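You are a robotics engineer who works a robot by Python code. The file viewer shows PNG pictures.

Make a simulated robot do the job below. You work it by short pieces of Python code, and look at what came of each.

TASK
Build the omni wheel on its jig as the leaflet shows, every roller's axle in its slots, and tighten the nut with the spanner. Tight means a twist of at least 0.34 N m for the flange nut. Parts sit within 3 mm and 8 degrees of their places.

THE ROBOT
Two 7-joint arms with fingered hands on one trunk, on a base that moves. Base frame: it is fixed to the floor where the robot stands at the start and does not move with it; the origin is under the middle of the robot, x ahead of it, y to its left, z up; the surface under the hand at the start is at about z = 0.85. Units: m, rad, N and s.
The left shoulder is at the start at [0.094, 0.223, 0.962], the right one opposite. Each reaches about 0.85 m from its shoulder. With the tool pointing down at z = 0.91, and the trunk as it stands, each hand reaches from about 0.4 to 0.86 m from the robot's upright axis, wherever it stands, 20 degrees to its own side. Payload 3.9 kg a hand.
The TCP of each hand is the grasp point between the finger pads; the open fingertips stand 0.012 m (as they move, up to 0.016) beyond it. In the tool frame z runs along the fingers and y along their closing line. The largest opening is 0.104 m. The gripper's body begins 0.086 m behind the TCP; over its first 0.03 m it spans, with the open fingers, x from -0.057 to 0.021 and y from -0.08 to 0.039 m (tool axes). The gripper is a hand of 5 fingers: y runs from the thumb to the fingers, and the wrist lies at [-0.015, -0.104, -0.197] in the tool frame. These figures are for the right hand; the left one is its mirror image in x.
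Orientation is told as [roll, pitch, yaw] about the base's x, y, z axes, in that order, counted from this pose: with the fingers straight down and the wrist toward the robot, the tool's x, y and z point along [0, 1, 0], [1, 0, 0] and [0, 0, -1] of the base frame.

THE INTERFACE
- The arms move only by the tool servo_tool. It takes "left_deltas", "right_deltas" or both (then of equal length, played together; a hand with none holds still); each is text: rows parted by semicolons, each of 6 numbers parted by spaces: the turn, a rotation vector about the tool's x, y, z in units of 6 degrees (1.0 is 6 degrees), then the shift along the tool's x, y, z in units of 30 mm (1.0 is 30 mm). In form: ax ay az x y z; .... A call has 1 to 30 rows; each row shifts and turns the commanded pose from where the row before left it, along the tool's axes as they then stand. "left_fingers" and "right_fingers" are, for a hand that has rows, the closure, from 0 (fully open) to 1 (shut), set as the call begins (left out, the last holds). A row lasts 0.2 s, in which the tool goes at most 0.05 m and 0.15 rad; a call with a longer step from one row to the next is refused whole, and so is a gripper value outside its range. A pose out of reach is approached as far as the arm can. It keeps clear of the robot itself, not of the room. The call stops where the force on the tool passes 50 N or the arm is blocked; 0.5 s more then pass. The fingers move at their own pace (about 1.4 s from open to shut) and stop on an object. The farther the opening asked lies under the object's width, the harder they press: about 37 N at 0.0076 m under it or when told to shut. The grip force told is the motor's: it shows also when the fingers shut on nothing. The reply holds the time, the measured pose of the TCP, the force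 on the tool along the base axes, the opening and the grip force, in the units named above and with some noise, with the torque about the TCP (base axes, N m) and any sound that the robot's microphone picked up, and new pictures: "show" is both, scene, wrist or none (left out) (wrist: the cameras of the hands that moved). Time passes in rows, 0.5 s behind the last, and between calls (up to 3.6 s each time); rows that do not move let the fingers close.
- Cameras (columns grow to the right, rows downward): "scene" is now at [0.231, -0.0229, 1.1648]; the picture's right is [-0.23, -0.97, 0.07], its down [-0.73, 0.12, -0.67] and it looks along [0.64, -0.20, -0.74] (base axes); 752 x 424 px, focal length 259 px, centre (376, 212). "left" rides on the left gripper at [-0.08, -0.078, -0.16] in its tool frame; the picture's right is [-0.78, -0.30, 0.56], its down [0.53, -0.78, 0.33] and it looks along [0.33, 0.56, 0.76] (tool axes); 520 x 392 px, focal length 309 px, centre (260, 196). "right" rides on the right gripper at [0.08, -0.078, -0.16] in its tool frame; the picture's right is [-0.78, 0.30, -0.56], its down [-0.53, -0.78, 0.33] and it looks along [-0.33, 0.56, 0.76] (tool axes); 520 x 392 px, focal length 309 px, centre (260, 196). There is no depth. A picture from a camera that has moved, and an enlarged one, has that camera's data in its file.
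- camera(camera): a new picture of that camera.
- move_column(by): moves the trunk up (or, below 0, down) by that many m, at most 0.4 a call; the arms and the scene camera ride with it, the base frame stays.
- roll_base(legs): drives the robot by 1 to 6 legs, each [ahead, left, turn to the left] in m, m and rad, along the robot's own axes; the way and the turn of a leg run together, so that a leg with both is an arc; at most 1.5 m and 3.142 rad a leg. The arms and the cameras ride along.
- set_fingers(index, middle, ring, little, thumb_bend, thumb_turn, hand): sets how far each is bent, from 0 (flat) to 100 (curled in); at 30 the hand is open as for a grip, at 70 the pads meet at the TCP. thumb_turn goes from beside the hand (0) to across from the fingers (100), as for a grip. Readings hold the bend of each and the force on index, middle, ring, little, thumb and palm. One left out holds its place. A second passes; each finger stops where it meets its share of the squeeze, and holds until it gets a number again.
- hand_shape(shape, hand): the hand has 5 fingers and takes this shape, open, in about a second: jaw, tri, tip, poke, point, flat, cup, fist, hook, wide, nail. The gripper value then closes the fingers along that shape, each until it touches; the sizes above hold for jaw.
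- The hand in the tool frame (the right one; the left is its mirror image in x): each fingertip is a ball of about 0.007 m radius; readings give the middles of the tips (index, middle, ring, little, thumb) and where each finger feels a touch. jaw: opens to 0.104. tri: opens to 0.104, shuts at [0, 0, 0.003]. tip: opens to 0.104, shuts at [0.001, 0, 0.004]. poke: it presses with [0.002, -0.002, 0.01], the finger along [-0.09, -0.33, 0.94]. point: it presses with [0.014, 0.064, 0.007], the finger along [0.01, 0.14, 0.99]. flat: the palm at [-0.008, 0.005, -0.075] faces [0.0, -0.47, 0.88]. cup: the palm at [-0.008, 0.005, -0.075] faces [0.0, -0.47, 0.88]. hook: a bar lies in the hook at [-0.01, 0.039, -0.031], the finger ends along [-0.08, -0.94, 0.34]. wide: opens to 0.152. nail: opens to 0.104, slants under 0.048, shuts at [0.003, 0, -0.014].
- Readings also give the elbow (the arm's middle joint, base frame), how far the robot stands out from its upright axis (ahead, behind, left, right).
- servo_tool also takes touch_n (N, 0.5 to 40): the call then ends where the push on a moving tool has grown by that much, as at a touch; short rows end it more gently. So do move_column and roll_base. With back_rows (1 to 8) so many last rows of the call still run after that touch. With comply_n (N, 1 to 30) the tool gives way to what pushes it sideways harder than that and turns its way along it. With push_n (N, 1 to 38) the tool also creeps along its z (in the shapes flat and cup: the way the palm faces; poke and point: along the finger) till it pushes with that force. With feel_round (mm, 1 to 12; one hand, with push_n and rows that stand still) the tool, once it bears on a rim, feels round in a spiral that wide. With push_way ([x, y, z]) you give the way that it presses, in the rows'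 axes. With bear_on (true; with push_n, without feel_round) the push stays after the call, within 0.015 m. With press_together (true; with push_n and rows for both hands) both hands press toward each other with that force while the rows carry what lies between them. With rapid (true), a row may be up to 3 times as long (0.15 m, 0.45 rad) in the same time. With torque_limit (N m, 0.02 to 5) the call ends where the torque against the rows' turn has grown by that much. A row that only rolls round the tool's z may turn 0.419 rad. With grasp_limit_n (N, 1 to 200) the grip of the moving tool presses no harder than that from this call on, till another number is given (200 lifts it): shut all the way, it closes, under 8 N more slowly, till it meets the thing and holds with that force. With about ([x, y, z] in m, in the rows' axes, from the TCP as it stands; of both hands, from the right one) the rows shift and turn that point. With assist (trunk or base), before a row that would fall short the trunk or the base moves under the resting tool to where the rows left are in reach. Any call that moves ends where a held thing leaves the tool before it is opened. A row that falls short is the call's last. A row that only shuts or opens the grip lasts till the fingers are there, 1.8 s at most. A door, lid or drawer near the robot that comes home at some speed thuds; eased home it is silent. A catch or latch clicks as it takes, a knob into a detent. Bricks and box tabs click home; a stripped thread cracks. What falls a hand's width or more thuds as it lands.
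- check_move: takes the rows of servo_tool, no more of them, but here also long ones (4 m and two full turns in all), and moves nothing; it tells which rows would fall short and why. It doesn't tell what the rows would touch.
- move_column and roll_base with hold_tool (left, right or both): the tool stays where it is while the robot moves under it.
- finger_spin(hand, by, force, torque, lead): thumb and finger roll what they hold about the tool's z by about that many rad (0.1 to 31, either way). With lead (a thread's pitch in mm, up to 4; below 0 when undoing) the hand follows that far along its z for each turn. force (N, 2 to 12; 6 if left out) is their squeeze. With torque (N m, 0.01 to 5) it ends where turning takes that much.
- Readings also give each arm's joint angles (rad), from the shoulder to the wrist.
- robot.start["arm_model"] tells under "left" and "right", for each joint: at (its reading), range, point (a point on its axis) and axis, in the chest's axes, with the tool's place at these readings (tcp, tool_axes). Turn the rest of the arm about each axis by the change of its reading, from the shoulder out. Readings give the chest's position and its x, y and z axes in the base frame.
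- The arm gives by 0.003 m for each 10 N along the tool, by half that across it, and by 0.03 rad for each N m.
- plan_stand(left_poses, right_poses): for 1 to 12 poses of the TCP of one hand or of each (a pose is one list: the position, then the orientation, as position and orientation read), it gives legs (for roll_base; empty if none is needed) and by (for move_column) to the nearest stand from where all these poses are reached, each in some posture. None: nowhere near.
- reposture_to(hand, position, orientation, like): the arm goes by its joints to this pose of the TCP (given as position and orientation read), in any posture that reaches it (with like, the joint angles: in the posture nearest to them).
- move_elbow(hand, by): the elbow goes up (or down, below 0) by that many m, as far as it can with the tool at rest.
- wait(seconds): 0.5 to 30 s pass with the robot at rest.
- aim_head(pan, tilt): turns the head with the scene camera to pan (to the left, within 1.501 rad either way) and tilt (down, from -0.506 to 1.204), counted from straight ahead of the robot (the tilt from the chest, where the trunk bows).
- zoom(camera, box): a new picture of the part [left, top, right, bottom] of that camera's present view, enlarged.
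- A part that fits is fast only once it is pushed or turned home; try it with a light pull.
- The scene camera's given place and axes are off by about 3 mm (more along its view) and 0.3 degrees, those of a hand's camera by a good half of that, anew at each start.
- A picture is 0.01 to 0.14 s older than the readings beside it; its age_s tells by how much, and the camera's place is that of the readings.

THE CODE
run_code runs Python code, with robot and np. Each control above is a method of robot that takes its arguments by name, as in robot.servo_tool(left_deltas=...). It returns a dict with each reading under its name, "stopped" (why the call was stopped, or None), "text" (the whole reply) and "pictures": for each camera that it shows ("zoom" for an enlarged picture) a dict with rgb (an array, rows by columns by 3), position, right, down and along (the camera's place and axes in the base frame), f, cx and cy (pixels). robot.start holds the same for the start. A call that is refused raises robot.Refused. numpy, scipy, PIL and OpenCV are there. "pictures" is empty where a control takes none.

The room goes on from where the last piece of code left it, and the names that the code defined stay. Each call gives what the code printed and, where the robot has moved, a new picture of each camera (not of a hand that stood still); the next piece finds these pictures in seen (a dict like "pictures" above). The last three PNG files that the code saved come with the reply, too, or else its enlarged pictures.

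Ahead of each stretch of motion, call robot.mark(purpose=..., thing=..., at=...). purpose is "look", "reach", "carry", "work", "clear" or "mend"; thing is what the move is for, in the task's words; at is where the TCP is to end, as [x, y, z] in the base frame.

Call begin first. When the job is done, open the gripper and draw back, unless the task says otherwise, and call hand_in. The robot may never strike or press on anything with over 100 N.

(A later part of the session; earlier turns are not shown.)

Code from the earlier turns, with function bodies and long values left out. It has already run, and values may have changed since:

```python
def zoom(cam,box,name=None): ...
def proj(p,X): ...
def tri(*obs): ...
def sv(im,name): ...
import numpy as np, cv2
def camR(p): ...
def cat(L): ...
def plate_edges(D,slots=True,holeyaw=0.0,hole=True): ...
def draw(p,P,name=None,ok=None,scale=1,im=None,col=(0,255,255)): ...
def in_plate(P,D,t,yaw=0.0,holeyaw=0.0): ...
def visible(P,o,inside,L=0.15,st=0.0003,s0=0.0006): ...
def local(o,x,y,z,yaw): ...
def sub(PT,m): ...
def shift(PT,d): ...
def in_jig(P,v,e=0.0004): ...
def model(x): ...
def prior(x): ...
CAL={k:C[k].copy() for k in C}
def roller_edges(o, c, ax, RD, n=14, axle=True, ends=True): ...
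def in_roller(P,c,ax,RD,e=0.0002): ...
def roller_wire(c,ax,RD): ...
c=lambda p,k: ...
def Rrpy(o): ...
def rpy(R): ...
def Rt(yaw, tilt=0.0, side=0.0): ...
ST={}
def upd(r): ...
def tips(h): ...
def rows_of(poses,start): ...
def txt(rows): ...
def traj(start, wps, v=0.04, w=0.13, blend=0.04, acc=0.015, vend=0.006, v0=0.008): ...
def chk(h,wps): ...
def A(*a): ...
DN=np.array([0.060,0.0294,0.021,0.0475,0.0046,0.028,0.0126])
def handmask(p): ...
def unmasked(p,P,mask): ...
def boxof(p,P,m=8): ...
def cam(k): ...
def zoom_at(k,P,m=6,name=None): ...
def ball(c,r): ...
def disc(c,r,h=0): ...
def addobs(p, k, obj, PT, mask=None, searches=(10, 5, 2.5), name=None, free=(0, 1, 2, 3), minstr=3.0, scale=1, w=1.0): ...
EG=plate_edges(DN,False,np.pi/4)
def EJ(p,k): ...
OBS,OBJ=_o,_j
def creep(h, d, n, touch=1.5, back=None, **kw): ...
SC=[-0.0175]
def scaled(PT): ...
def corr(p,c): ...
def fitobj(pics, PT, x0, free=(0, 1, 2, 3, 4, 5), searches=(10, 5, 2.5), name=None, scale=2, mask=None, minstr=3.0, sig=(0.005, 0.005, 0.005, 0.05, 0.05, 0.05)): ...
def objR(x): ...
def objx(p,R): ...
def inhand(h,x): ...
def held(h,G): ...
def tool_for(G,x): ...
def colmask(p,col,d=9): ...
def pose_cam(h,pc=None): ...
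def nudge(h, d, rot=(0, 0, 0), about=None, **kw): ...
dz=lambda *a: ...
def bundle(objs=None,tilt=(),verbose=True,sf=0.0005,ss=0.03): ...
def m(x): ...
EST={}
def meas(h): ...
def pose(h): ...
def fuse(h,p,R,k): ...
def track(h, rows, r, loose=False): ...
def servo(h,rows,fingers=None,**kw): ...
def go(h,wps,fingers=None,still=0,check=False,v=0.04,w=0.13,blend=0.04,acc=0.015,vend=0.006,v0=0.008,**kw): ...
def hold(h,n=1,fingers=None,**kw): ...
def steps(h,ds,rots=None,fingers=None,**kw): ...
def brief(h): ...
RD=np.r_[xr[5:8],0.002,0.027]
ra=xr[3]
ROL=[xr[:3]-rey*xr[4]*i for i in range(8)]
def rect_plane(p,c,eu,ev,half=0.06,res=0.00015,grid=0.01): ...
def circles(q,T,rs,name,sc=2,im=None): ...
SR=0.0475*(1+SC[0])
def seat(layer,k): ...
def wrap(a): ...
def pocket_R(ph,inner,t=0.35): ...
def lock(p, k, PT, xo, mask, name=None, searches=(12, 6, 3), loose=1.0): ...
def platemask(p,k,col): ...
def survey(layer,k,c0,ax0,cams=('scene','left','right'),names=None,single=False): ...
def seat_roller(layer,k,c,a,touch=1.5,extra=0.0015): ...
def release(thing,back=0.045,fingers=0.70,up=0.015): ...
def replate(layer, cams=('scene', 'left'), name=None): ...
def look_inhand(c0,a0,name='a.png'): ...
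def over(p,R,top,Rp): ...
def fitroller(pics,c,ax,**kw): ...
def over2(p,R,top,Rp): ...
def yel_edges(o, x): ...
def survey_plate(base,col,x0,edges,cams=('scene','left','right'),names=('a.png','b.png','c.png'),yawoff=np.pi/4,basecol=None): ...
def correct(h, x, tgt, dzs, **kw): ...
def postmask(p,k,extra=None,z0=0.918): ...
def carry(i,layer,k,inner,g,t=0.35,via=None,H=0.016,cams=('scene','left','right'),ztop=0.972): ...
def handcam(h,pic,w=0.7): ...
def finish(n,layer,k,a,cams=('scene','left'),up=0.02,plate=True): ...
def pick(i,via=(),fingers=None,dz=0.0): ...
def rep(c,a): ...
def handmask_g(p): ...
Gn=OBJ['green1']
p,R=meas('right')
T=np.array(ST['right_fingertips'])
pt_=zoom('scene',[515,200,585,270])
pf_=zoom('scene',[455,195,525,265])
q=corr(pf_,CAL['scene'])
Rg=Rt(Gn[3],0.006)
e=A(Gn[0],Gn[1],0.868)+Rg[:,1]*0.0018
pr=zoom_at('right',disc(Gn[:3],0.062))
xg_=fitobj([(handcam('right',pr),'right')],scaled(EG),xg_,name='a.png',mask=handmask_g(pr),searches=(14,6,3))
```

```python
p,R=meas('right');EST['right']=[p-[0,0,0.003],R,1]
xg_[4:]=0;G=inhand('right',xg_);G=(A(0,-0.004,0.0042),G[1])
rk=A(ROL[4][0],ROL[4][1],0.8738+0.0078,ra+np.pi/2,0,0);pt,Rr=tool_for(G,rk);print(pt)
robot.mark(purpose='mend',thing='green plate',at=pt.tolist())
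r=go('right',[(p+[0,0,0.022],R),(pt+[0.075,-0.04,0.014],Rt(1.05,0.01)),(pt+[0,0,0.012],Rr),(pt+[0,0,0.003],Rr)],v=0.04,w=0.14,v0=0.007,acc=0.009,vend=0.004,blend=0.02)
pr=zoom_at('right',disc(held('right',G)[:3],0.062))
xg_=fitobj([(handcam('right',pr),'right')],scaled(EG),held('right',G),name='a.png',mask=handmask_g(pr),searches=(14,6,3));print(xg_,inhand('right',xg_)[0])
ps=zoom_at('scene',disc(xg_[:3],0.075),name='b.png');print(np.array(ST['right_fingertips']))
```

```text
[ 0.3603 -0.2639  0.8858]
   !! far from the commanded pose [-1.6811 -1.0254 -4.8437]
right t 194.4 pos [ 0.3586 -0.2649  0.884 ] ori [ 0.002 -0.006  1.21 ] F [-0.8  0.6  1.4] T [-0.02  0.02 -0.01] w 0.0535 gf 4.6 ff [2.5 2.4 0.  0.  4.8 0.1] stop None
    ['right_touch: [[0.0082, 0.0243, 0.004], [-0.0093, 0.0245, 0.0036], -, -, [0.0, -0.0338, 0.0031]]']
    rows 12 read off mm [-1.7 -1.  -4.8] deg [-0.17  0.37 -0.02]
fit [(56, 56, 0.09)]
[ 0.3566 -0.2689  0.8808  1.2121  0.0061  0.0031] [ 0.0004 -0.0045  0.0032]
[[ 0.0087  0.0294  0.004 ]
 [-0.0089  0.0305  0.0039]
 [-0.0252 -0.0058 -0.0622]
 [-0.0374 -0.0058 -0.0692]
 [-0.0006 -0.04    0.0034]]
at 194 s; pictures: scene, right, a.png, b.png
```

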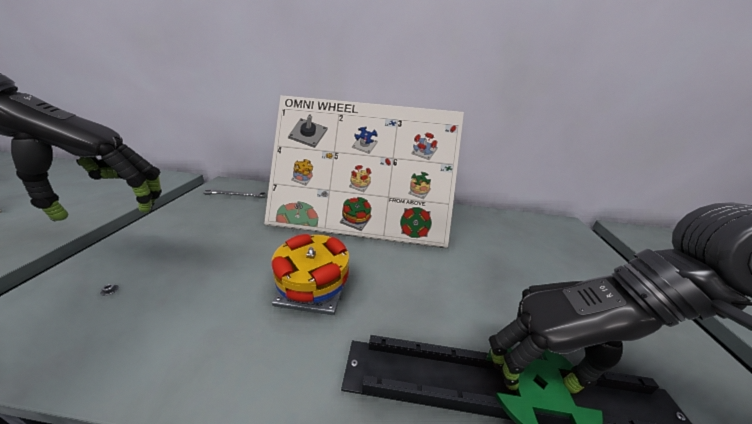

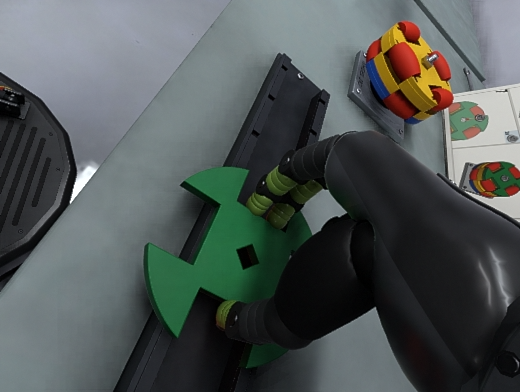

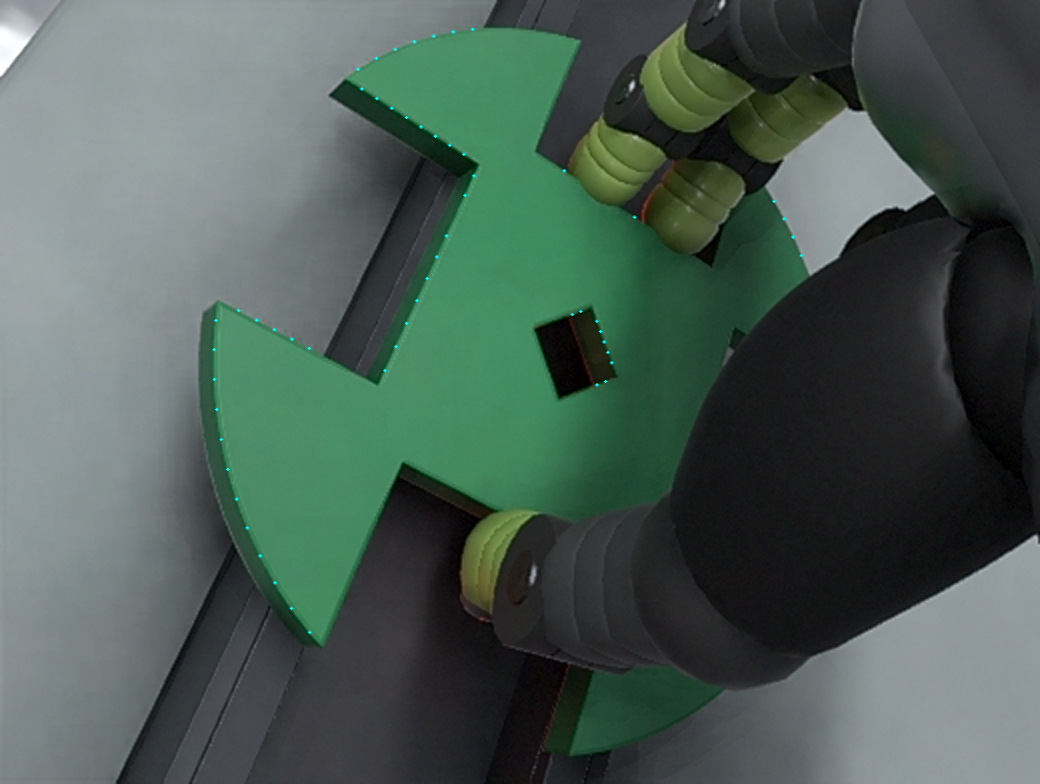

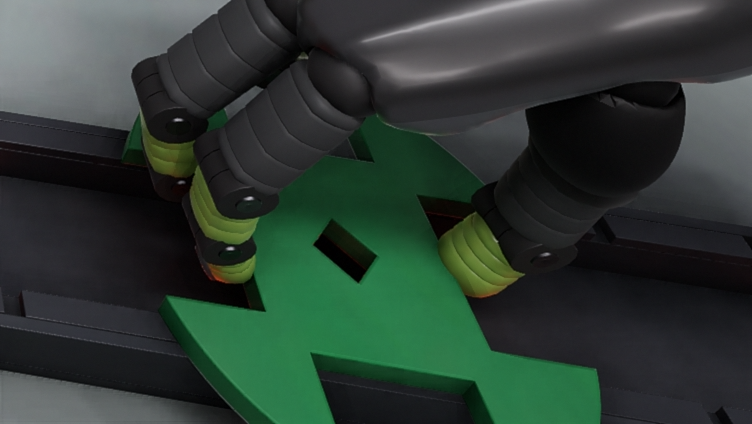

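```python
xg_[4:]=0;G=inhand('right',xg_);Yl=OBJ['yel']
tg=A(Yl[0],Yl[1],0.951,Yl[3],0,0);pt,Rr=tool_for(G,tg);p,R=pose('right')
robot.mark(purpose='carry',thing='green plate',at=(pt-[0,0,0.016]).tolist())
r=go('right',[(p+[0,0,0.05],R),(pt+[-0.085,-0.095,0.014],Rt(0.6)),(pt+[0,0,0.012],Rr),(pt,Rr)],v=0.04,w=0.14,v0=0.007,acc=0.009,vend=0.004,blend=0.03)
def green_edges(o,x):
    D=DN*(1+SC[0]);L=shift(plate_edges(D,False,hole=False),[0,0,-0.0078]);return cat([scaled(EG),sub(L,visible(L[0],local(o,*x[:4]),lambda P:in_plate(P,D,0.0078)))])
def survey_green(x0,cams=('scene','left','right'),names=('a.png','b.png','c.png'),searches=(12,6,3)):
    B=OBJ['yel'];qs=[];E=[];ms=[]
    for kk in cams:
        p=zoom_at(kk,np.vstack([disc(B[:3]-[0,0,0.03],0.06),disc(x0[:3],0.06)]),3)
        q0=corr(handcam(kk,p) if kk!='scene' else p,CAL[kk])
        m=handmask_g(p)|colmask(p,'red',11)|colmask(p,'green',11)|~colmask(p,'yel',15)
        q=lock(p,kk,yel_edges(q0['position'],B),B,m,searches=(8,4,2.5));qs.append((q,'raw'));E.append(green_edges(q['position'],x0));ms.append(handmask_g(p)|~colmask(p,'green',25))
    def rep(t,x): print('  %-6s dx %.2f dy %.2f  z %.4f  yaw %.2f  tilt %.2f %.2f'%(t,(x[0]-B[0])*1000,(x[1]-B[1])*1000,x[2],np.degrees(x[3]-B[3]),*np.degrees(x[4:])))
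    xs=[]
    for i,kk in enumerate(cams): xs.append(fitobj([qs[i]],[E[i]],x0,mask=[ms[i]],searches=searches));rep(kk,xs[-1])
    x=fitobj(qs,E,np.mean(xs,0),mask=ms,searches=(8,4,3),name=list(names[:len(cams)]));rep('all',x);return x,qs
xg_,qs=survey_green(held('right',G));print(inhand('right',xg_)[0])
```

```text
right t 198.3 pos [ 0.5862 -0.0137  0.9561] ori [ 0.001 -0.012  0.431] F [-0.4  0.1 -0.9] T [-0.02 -0.01 -0.02] w 0.0535 gf 4.2 ff [2.6 2.5 0.1 0.1 4.6 0. ] stop None
    ['right_touch: [[0.0087, 0.0246, 0.004], [-0.0085, 0.0237, 0.0036], -, -, [0.0008, -0.0344, 0.0043]]']
    rows 15 read off mm [ 1.1 -0.8  1.9] deg [ 0.09 -0.34  0.09]
  lock scene n 111 med 0.23 plate seen off by mm [ 0.53 -0.14 -0.44]
  lock left n 96 med 0.29 plate seen off by mm [ 0.2  -0.59 -0.2 ]
  lock right n 50 med 0.11 plate seen off by mm [-0.6  -0.61 -0.94]
fit [(171, 172, 0.32)]
  scene  dx 1.05 dy -0.02  z 0.9515  yaw -0.24  tilt 0.35 -1.83
fit [(120, 120, 0.25)]
  left   dx 1.38 dy 0.70  z 0.9515  yaw -0.23  tilt -0.08 -1.77
fit [(142, 142, 0.13)]
  right  dx 1.57 dy -0.03  z 0.9514  yaw -0.18  tilt 0.18 -1.79
fit [(168, 169, 0.34), (115, 115, 0.49), (141, 141, 0.25)]
  all    dx 1.63 dy -0.00  z 0.9511  yaw -0.25  tilt 0.18 -1.94
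[ 0.0003 -0.0034  0.004 ]
at 198 s; pictures: scene, right, a.png, b.png, c.png
```

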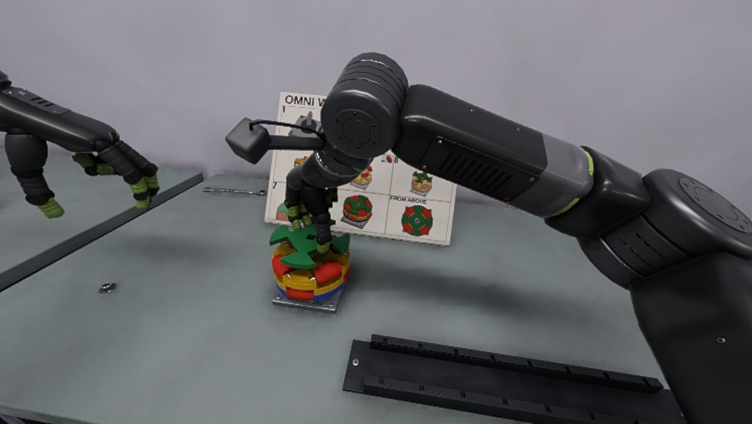

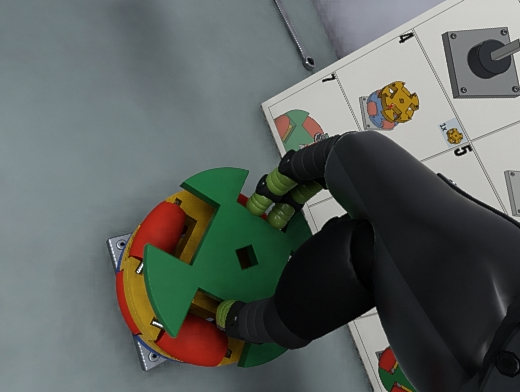

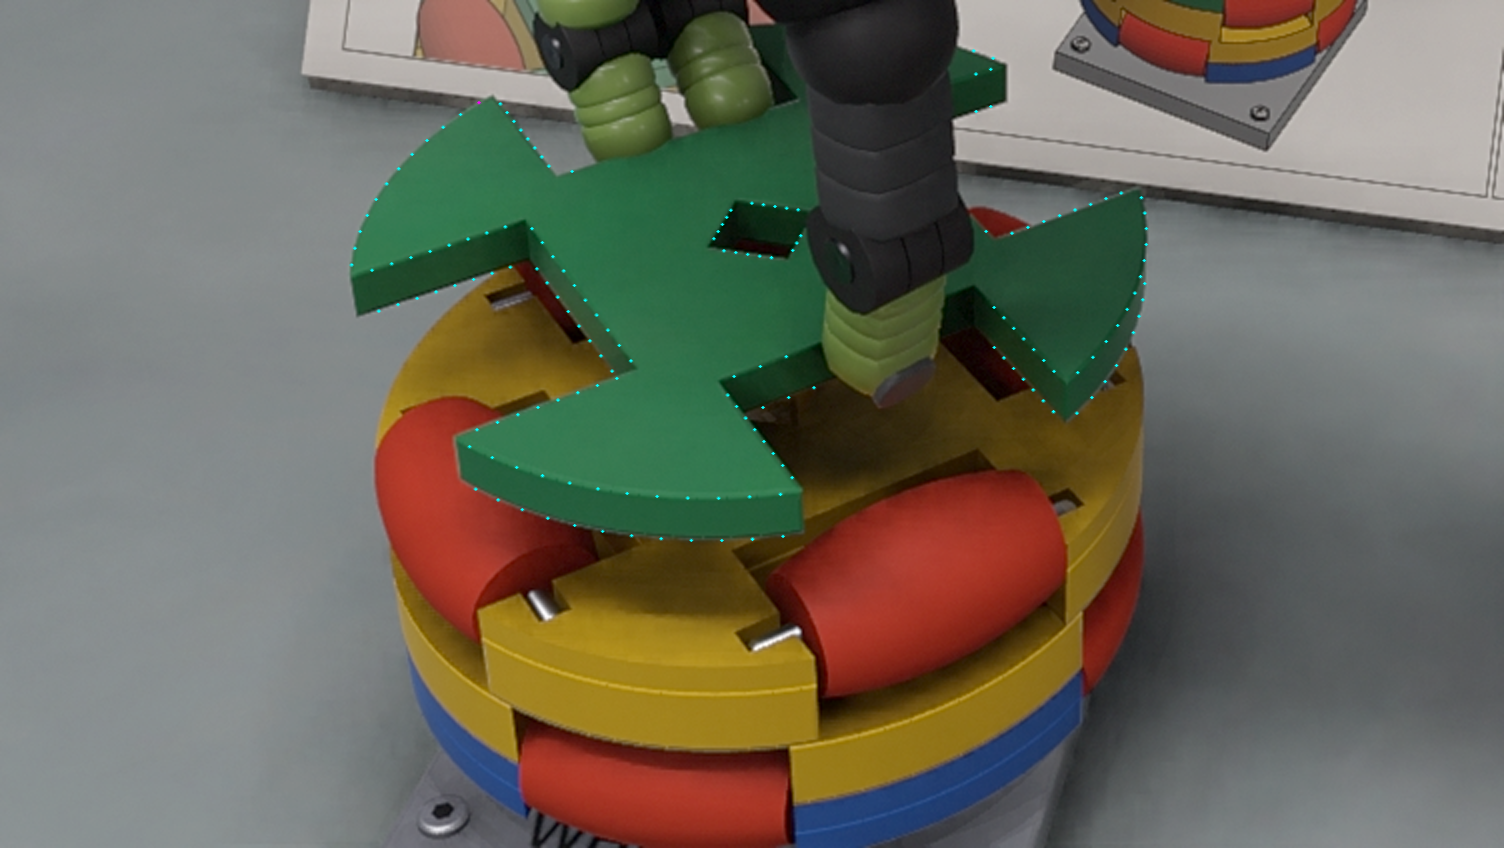

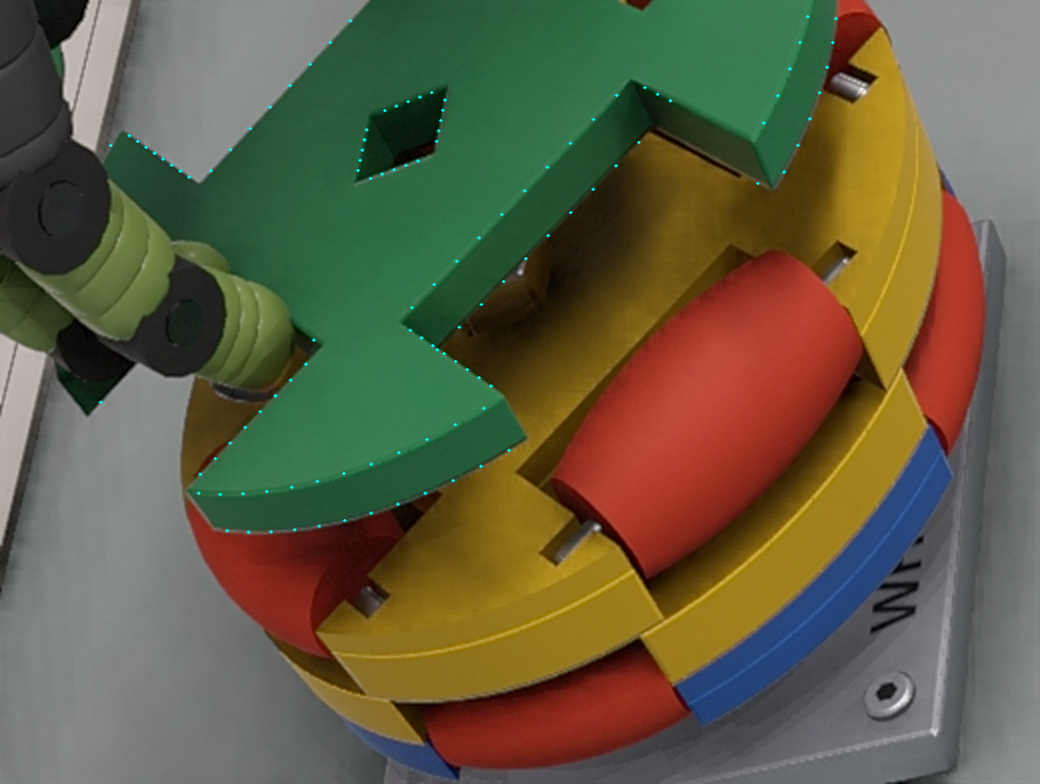

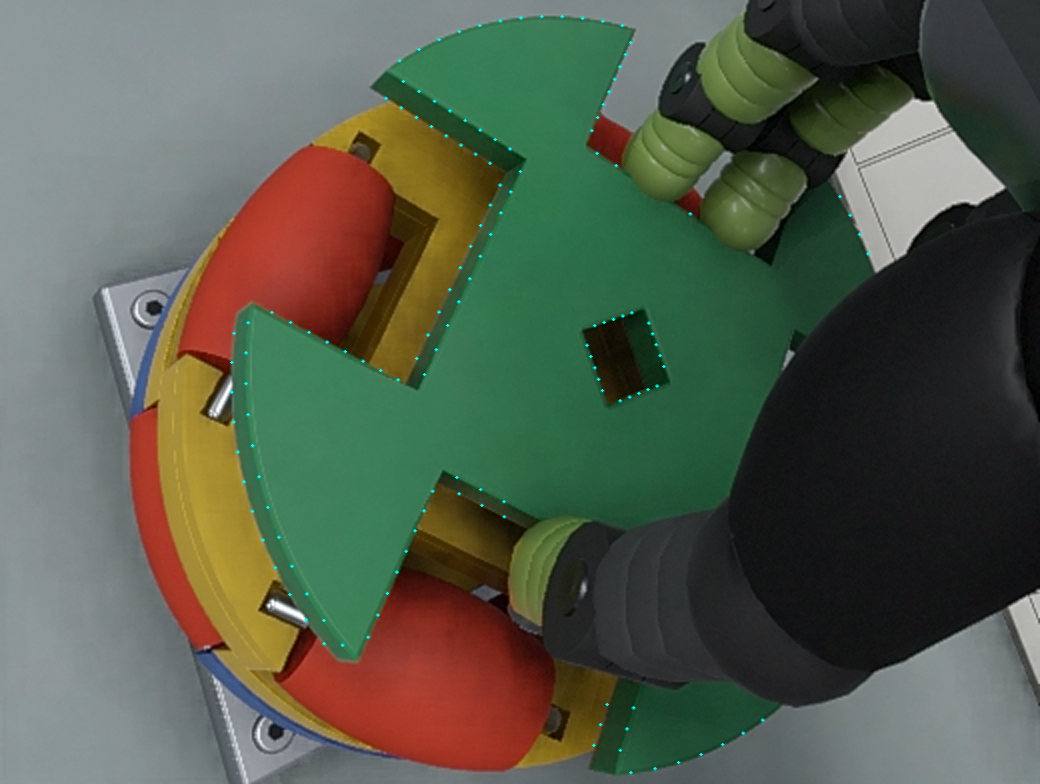

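```python
B=OBJ['yel'];xg_=A(B[0]+0.0015,B[1]+0.00005,0.9513,B[3]-0.004,np.radians(0.18),np.radians(-1.85));G=inhand('right',xg_)
tg=A(B[0]-0.0001,B[1],0,B[3]+0.002,np.radians(-0.8),np.radians(1.8))
r=correct('right',xg_,tg,[2,4,4.5,2.7],touch_n=2.5)
xg_,qs=survey_green(held('right',G));print(inhand('right',xg_)[0])
ph=zoom_at('right',disc(xg_[:3],0.014),name='d.png')
```

```text
right t 199.6 pos [ 0.5846 -0.0138  0.942 ] ori [0.01  0.054 0.429] F [-0.6  0.   0.4] T [-0.03  0.01 -0.02] w 0.0535 gf 4.3 ff [2.6 2.5 0.1 0.1 4.6 0. ] stop None
    ['right_touch: [[0.009, 0.0239, 0.0045], [-0.0089, 0.0239, 0.0038], -, -, [0.0005, -0.0339, 0.0044]]']
  lock scene n 85 med 0.28 plate seen off by mm [ 0.5  -0.05 -0.33]
  lock left n 74 med 0.27 plate seen off by mm [ 0.2  -0.34  0.  ]
  lock right n 36 med 0.13 plate seen off by mm [-0.48 -1.32 -0.83]
fit [(166, 166, 0.34)]
  scene  dx -0.52 dy 0.22  z 0.9387  yaw -0.39  tilt -0.91 1.55
fit [(142, 143, 0.2)]
  left   dx -0.04 dy 0.82  z 0.9386  yaw -0.45  tilt -1.42 1.58
fit [(133, 133, 0.13)]
  right  dx 0.12 dy 0.22  z 0.9383  yaw -0.23  tilt -0.82 1.71
fit [(166, 166, 0.38), (144, 144, 0.51), (133, 133, 0.27)]
  all    dx 0.16 dy 0.24  z 0.9382  yaw -0.38  tilt -1.13 1.40
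[ 0.0007 -0.0031  0.0038]
at 200 s; pictures: scene, right, b.png, c.png, d.png
```

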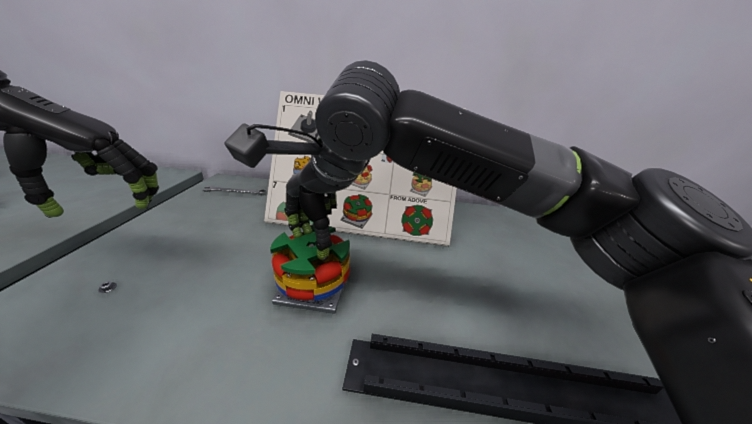

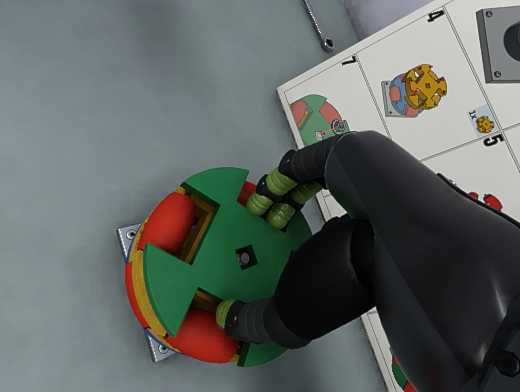

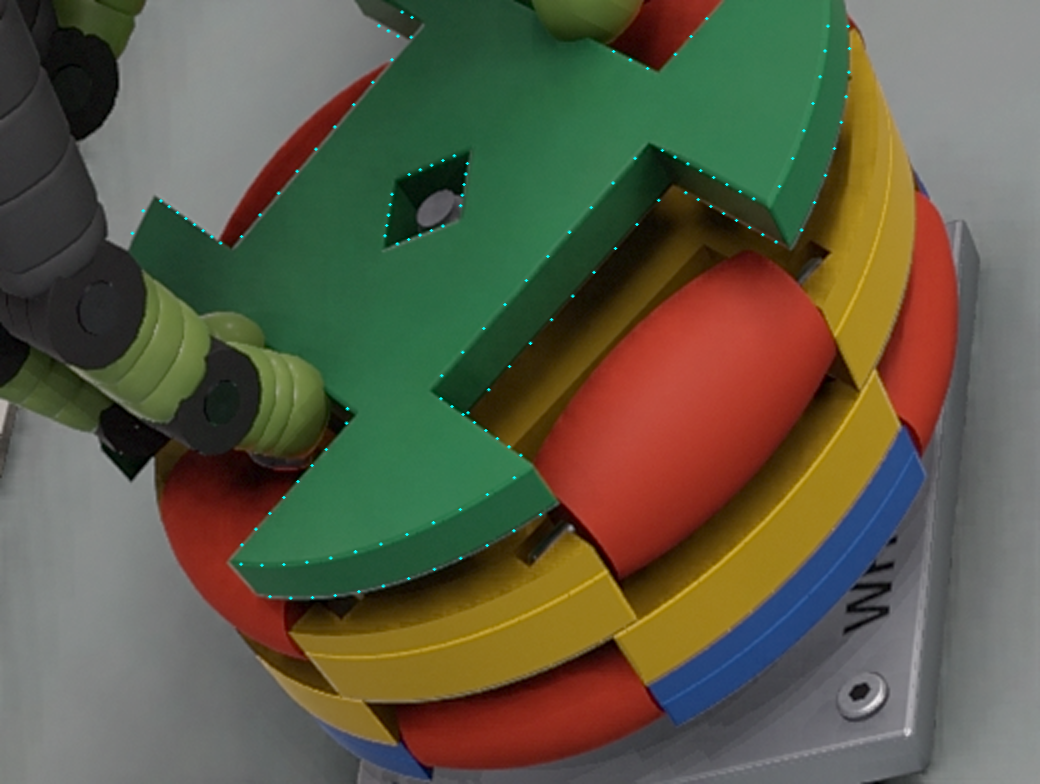

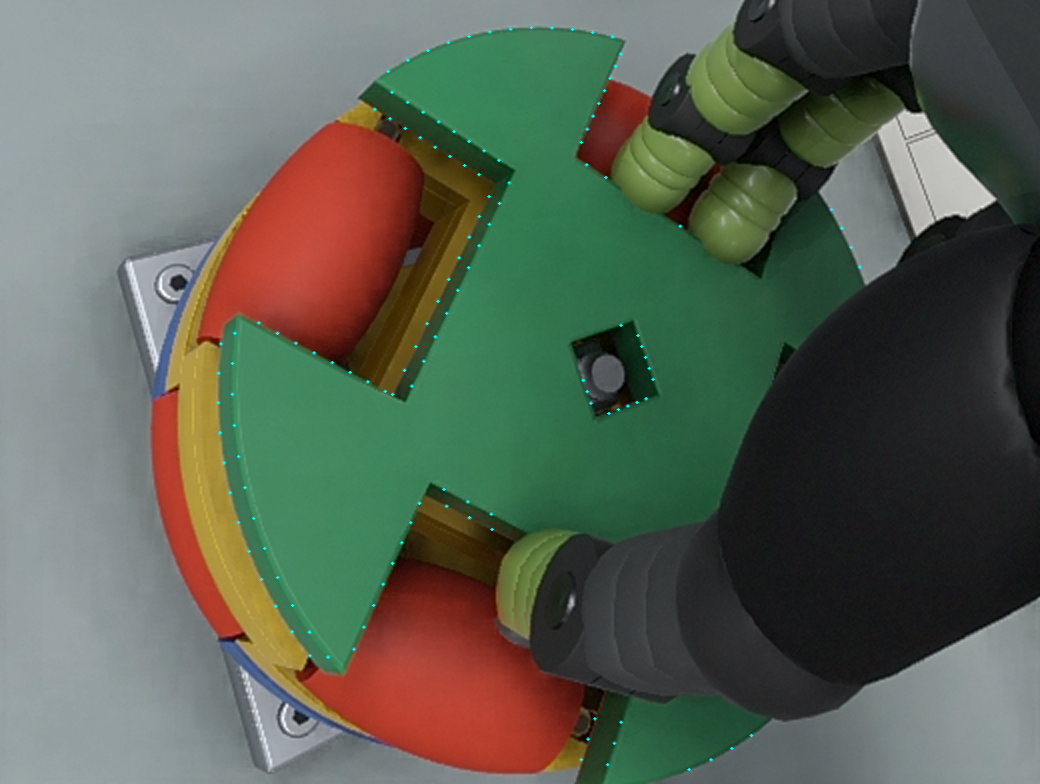

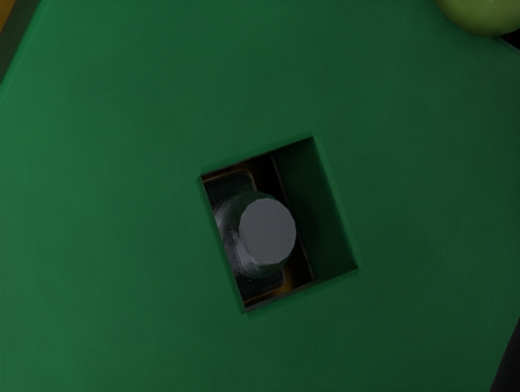

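```python
Xs,e=tri((qs[1][0],218.5,104.5),(qs[2][0],303,186.5));print(Xs,e,(Xs-B[:3])*1000)
hb=xg_[:3]+objR(xg_)@A(0,0,-0.0078);print('hole bottom - stud',(hb-Xs)*1000)
q=qs[0][0];uv=proj(q,Xs);im=draw(q,Xs[None],scale=1);u,w_=int(uv[0]),int(uv[1])
sv(cv2.resize(im[w_-45:w_+45,u-60:u+60],None,fx=6,fy=6,interpolation=cv2.INTER_CUBIC),'a.png')
```

```text
[ 0.5804 -0.0142  0.936 ] [0.03, 0.03] [-0.456   0.1942 16.2572]
hole bottom - stud [ 0.4231 -0.1034 -5.5285]
at 200 s; pictures: a.png
```

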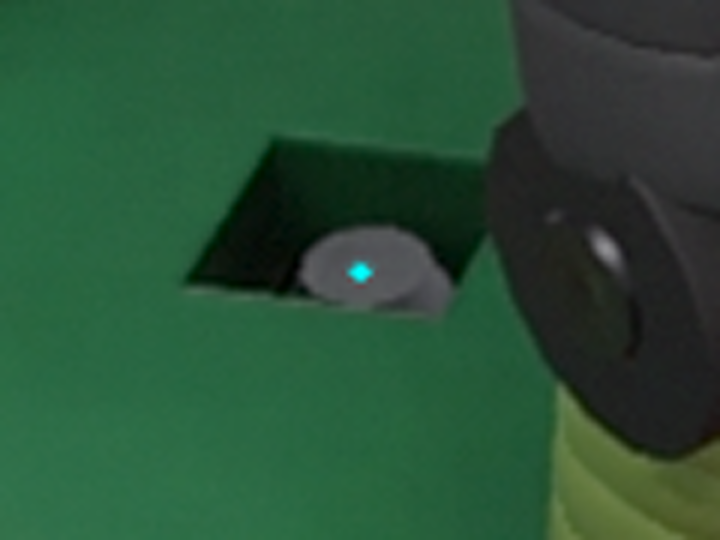

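```python
G=inhand('right',xg_);z0=pose('right')[0][2]
r=steps('right',[(-0.00035,0.0001,-0.0005)]+dz(1,1,1,1,1,1),rots=[(0,0,0.006)],touch_n=3.0)
xg_,qs=survey_green(held('right',G));print(inhand('right',xg_)[0])
ph=zoom_at('right',disc(xg_[:3],0.014),name='d.png')
```

```text
right t 201.3 pos [ 0.5843 -0.0133  0.936 ] ori [0.008 0.054 0.437] F [-0.3  0.2  0.8] T [ 0.01 -0.06 -0.03] w 0.0511 gf 4.6 ff [2.6 3.8 0.  0.  4.6 0. ] stop None
    ['right_touch: [[0.0088, 0.0249, 0.0042], [-0.0079, 0.0275, 0.005], -, -, [-0.0004, -0.0342, 0.0039]]']
  lock scene n 75 med 0.26 plate seen off by mm [ 0.42 -0.02 -0.16]
  lock left n 49 med 0.24 plate seen off by mm [0.09 0.24 0.63]
  lock right n 20 med 0.29 plate seen off by mm [-1.72 -1.81 -0.77]
fit [(164, 166, 0.33)]
  scene  dx -0.94 dy 0.40  z 0.9333  yaw 0.37  tilt -3.66 1.10
fit [(153, 158, 0.27)]
  left   dx -0.37 dy 0.38  z 0.9326  yaw 0.26  tilt -4.14 1.16
fit [(139, 142, 0.14)]
  right  dx 1.02 dy 1.13  z 0.9327  yaw 0.48  tilt -3.51 1.36
fit [(164, 165, 0.43), (152, 155, 0.4), (103, 141, 1.38)]
  all    dx -0.30 dy 0.51  z 0.9327  yaw 0.34  tilt -3.95 1.07
[ 0.001  -0.0033  0.0029]
at 201 s; pictures: scene, right, b.png, c.png, d.png
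```

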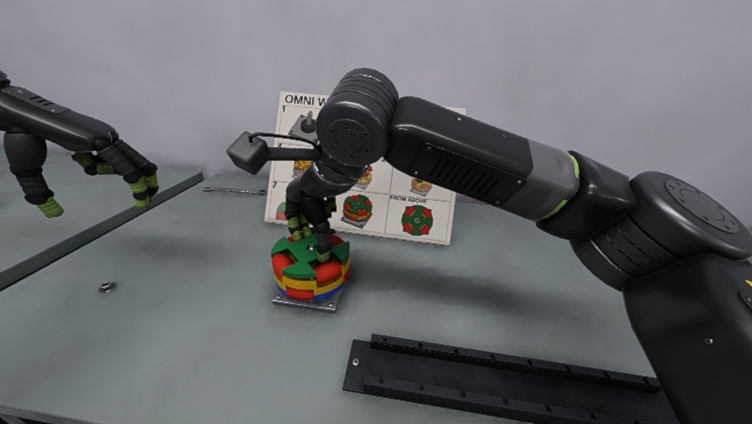

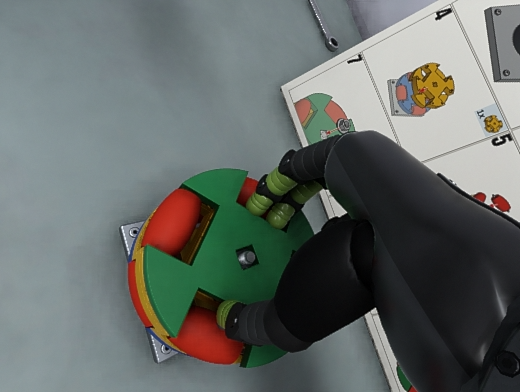

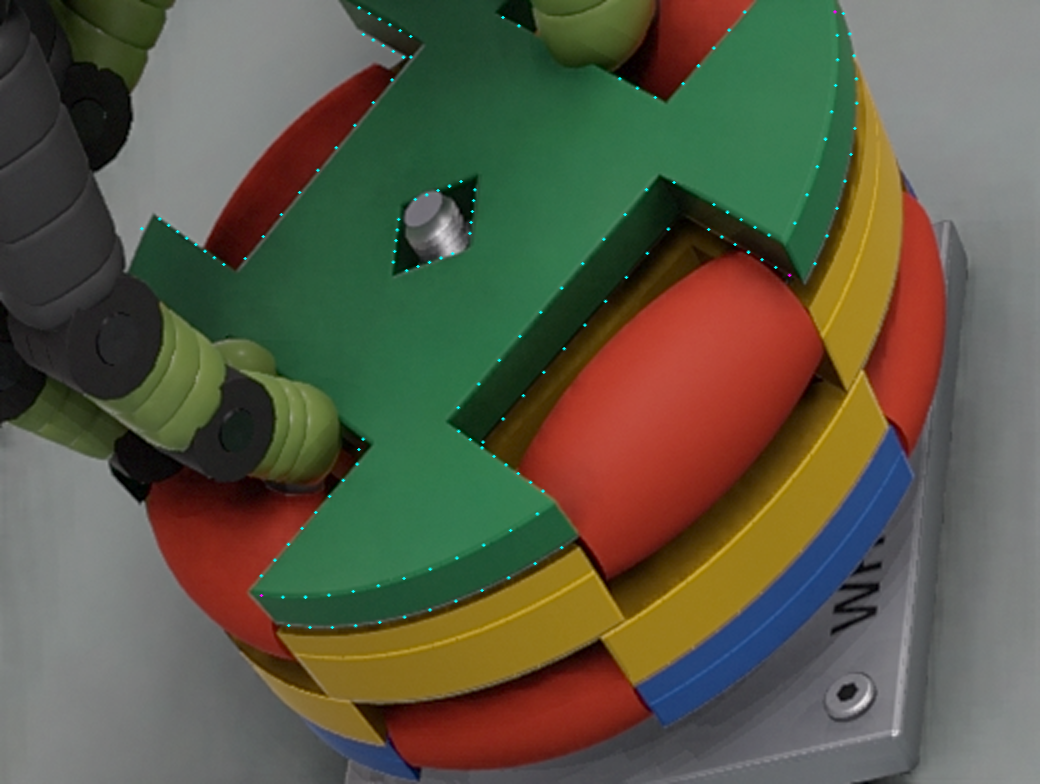

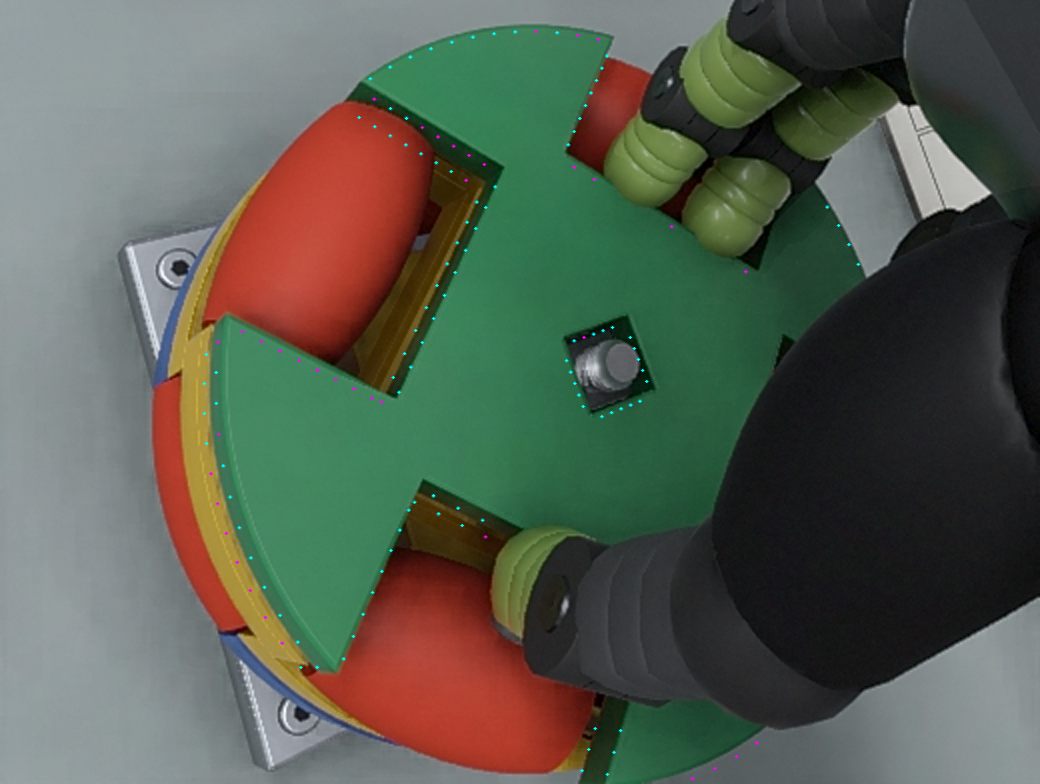

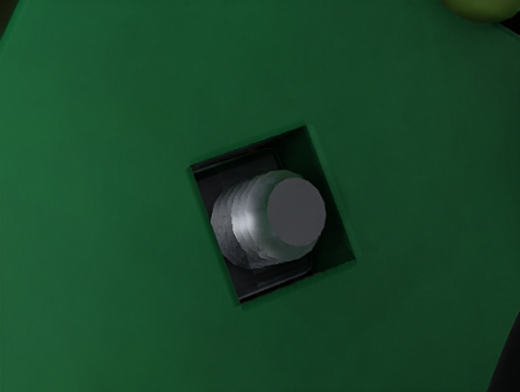

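```python
print(brief('right'))
print(xg_)
```

```text
right t 201.3 pos [ 0.5843 -0.0133  0.936 ] ori [0.008 0.054 0.437] F [-0.3  0.2  0.8] T [ 0.01 -0.06 -0.03] w 0.0511 gf 4.6 ff [2.6 3.8 0.  0.  4.6 0. ] stop None
    ['right_touch: [[0.0088, 0.0249, 0.0042], [-0.0079, 0.0275, 0.005], -, -, [-0.0004, -0.0342, 0.0039]]']
None
[ 0.5806 -0.0139  0.9327  0.4373 -0.069   0.0186]
at 201 s; pictures: none, as the robot has not moved
```

```python
robot.mark(purpose='clear',thing='green plate',at=[0.584,-0.013,0.99])
r=steps('right',dz(0,0,-1,-2,-4,-8,-12,-14,-10),fingers=0.41)
brief('right')
x0=np.array([0.5807,-0.0142,0.929,0.435,-0.02,0.0])
xg2,qs=survey_green(x0,cams=('scene','left'),names=('a.png','b.png'))
```

```text
right t 204.4 pos [ 0.5849 -0.0122  0.9871] ori [0.009 0.053 0.439] F [-0.4  0.5 -0.6] T [ 0.   -0.01 -0.02] w 0.0608 gf 0.1 ff [0.  0.  0.  0.  0.1 0.1] stop None
right t 204.4 pos [ 0.5849 -0.0122  0.9871] ori [0.009 0.053 0.439] F [-0.4  0.5 -0.6] T [ 0.   -0.01 -0.02] w 0.0608 gf 0.1 ff [0.  0.  0.  0.  0.1 0.1] stop None
  lock scene n 54 med 0.32 plate seen off by mm [0.24 0.04 0.14]
  lock left n 52 med 0.24 plate seen off by mm [ 0.35 -0.04  0.33]
fit [(215, 223, 0.32)]
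  scene  dx -0.96 dy 0.07  z 0.9309  yaw 0.25  tilt -2.40 -2.65
fit [(202, 209, 0.28)]
  left   dx -0.97 dy -0.36  z 0.9306  yaw 0.19  tilt -2.82 -2.51
fit [(214, 221, 0.36), (200, 204, 0.41)]
  all    dx -1.00 dy 0.10  z 0.9309  yaw 0.16  tilt -2.58 -2.55
at 204 s; pictures: scene, right, a.png, b.png
```

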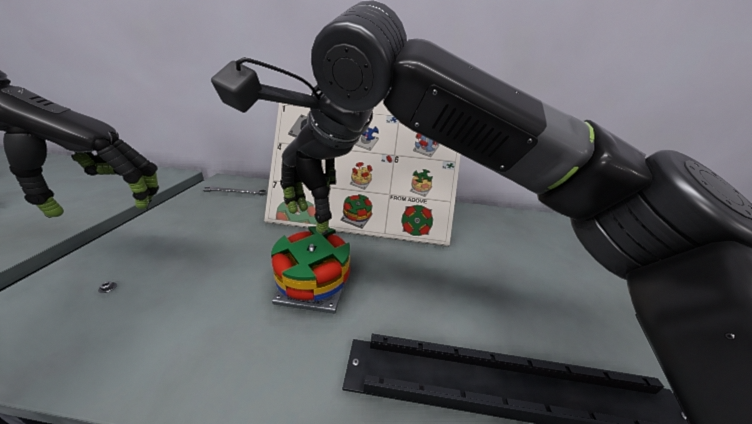

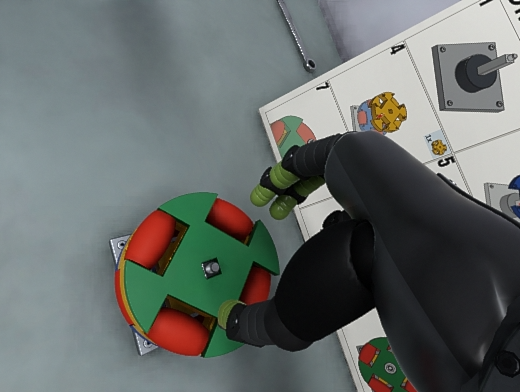

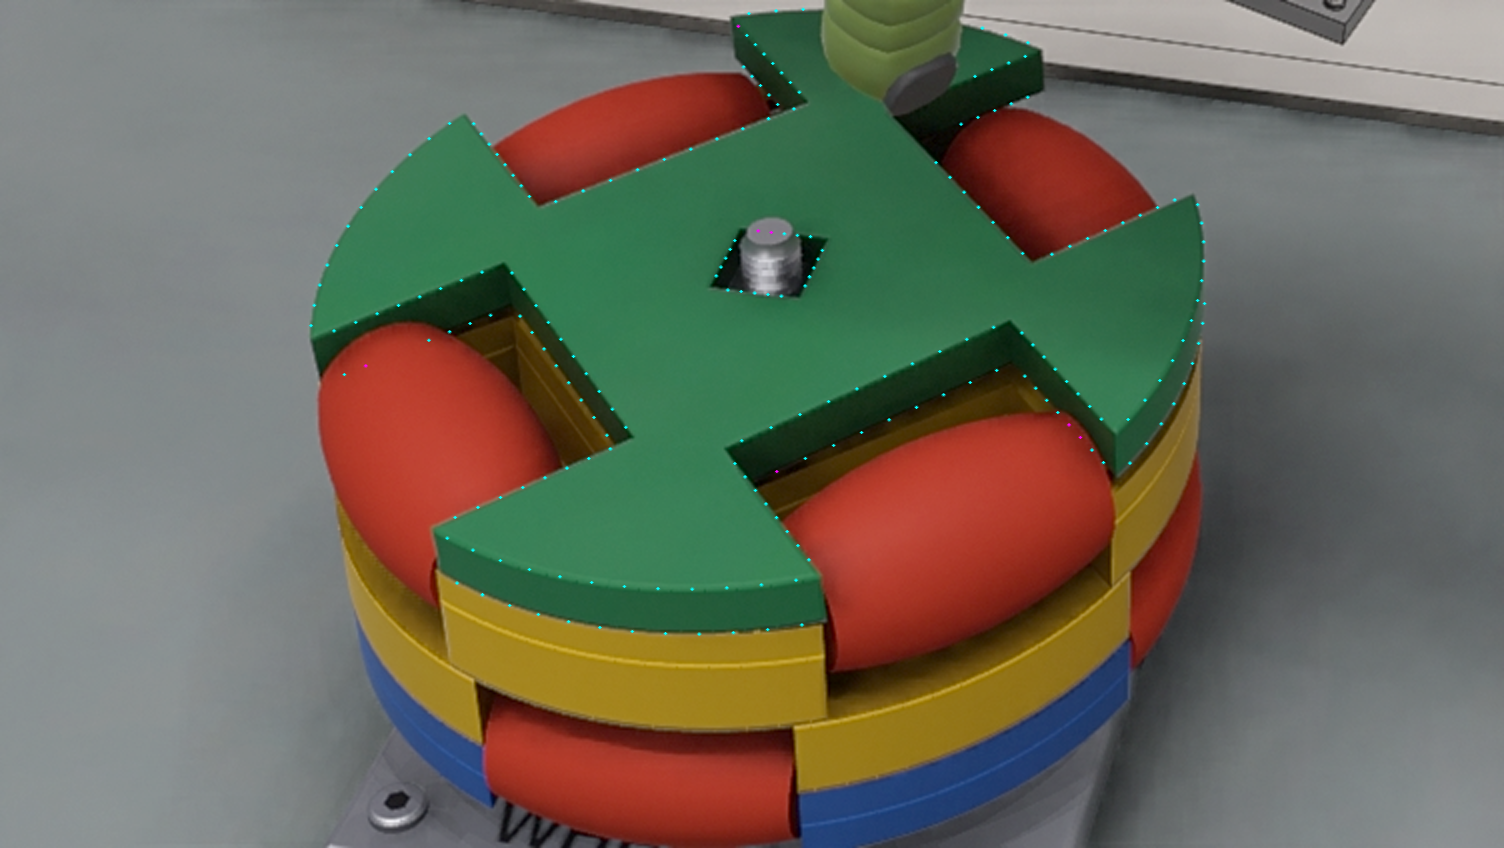

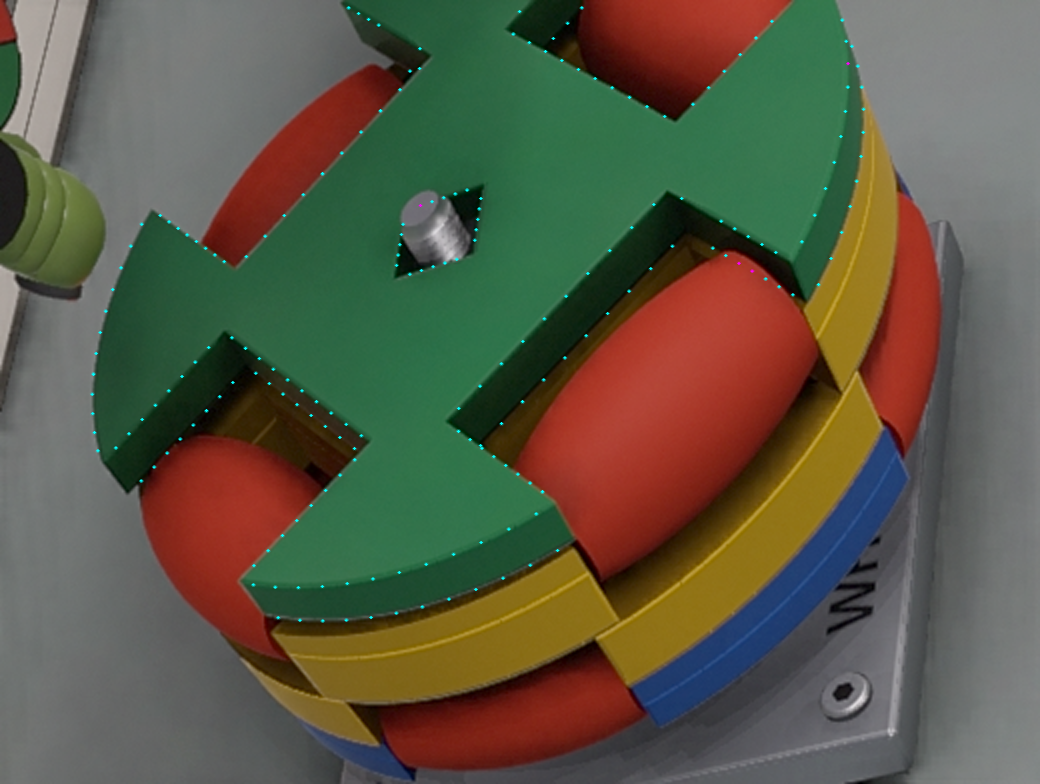

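```python
c=np.array([0.5809,-0.0143,0.922])
d=np.array([np.cos(np.radians(-20)),np.sin(np.radians(-20)),0])
P=disc(c+d*0.035,0.04)
p1=zoom_at('scene',P,3,'a.png')
p2=zoom_at('right',np.vstack([disc(c,0.062)]),3,'b.png')
p3=zoom_at('left',P,3,'c.png')
```

```text
at 204 s; pictures: a.png, b.png, c.png
```

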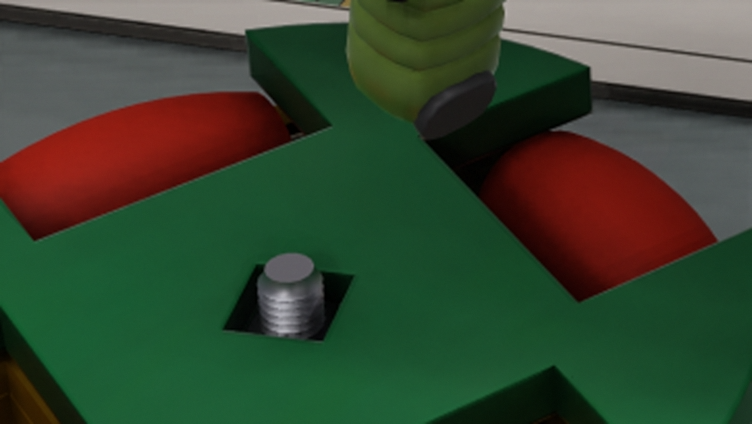

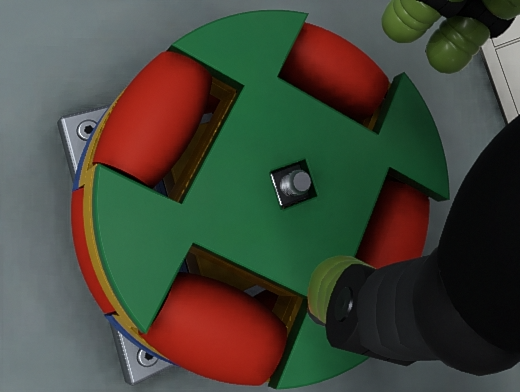

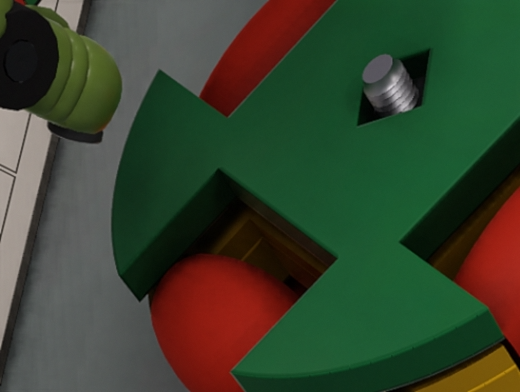

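```python
print(DN,RD,SC,SR)
for k_ in range(4): print(seat('yel',k_))
```

```text
[0.06   0.0294 0.021  0.0475 0.0046 0.028  0.0126] [0.013  0.0095 0.02   0.0017 0.027 ] [np.float64(-0.009253863836978812)] 0.047060441467743505
(array([0.6236, 0.0053, 0.9167]), array([0.9083, 0.4182, 0.    ]), np.float64(0.43148085695230565))
(array([0.5612, 0.0283, 0.9167]), array([-0.4182,  0.9083,  0.    ]), np.float64(2.002277183747202))
(array([ 0.5381, -0.0341,  0.9167]), array([-0.9083, -0.4182,  0.    ]), np.float64(3.5730735105420988))
(array([ 0.6006, -0.0571,  0.9167]), array([ 0.4182, -0.9083,  0.    ]), np.float64(5.143869837336995))
at 204 s; pictures: none, as the robot has not moved
```

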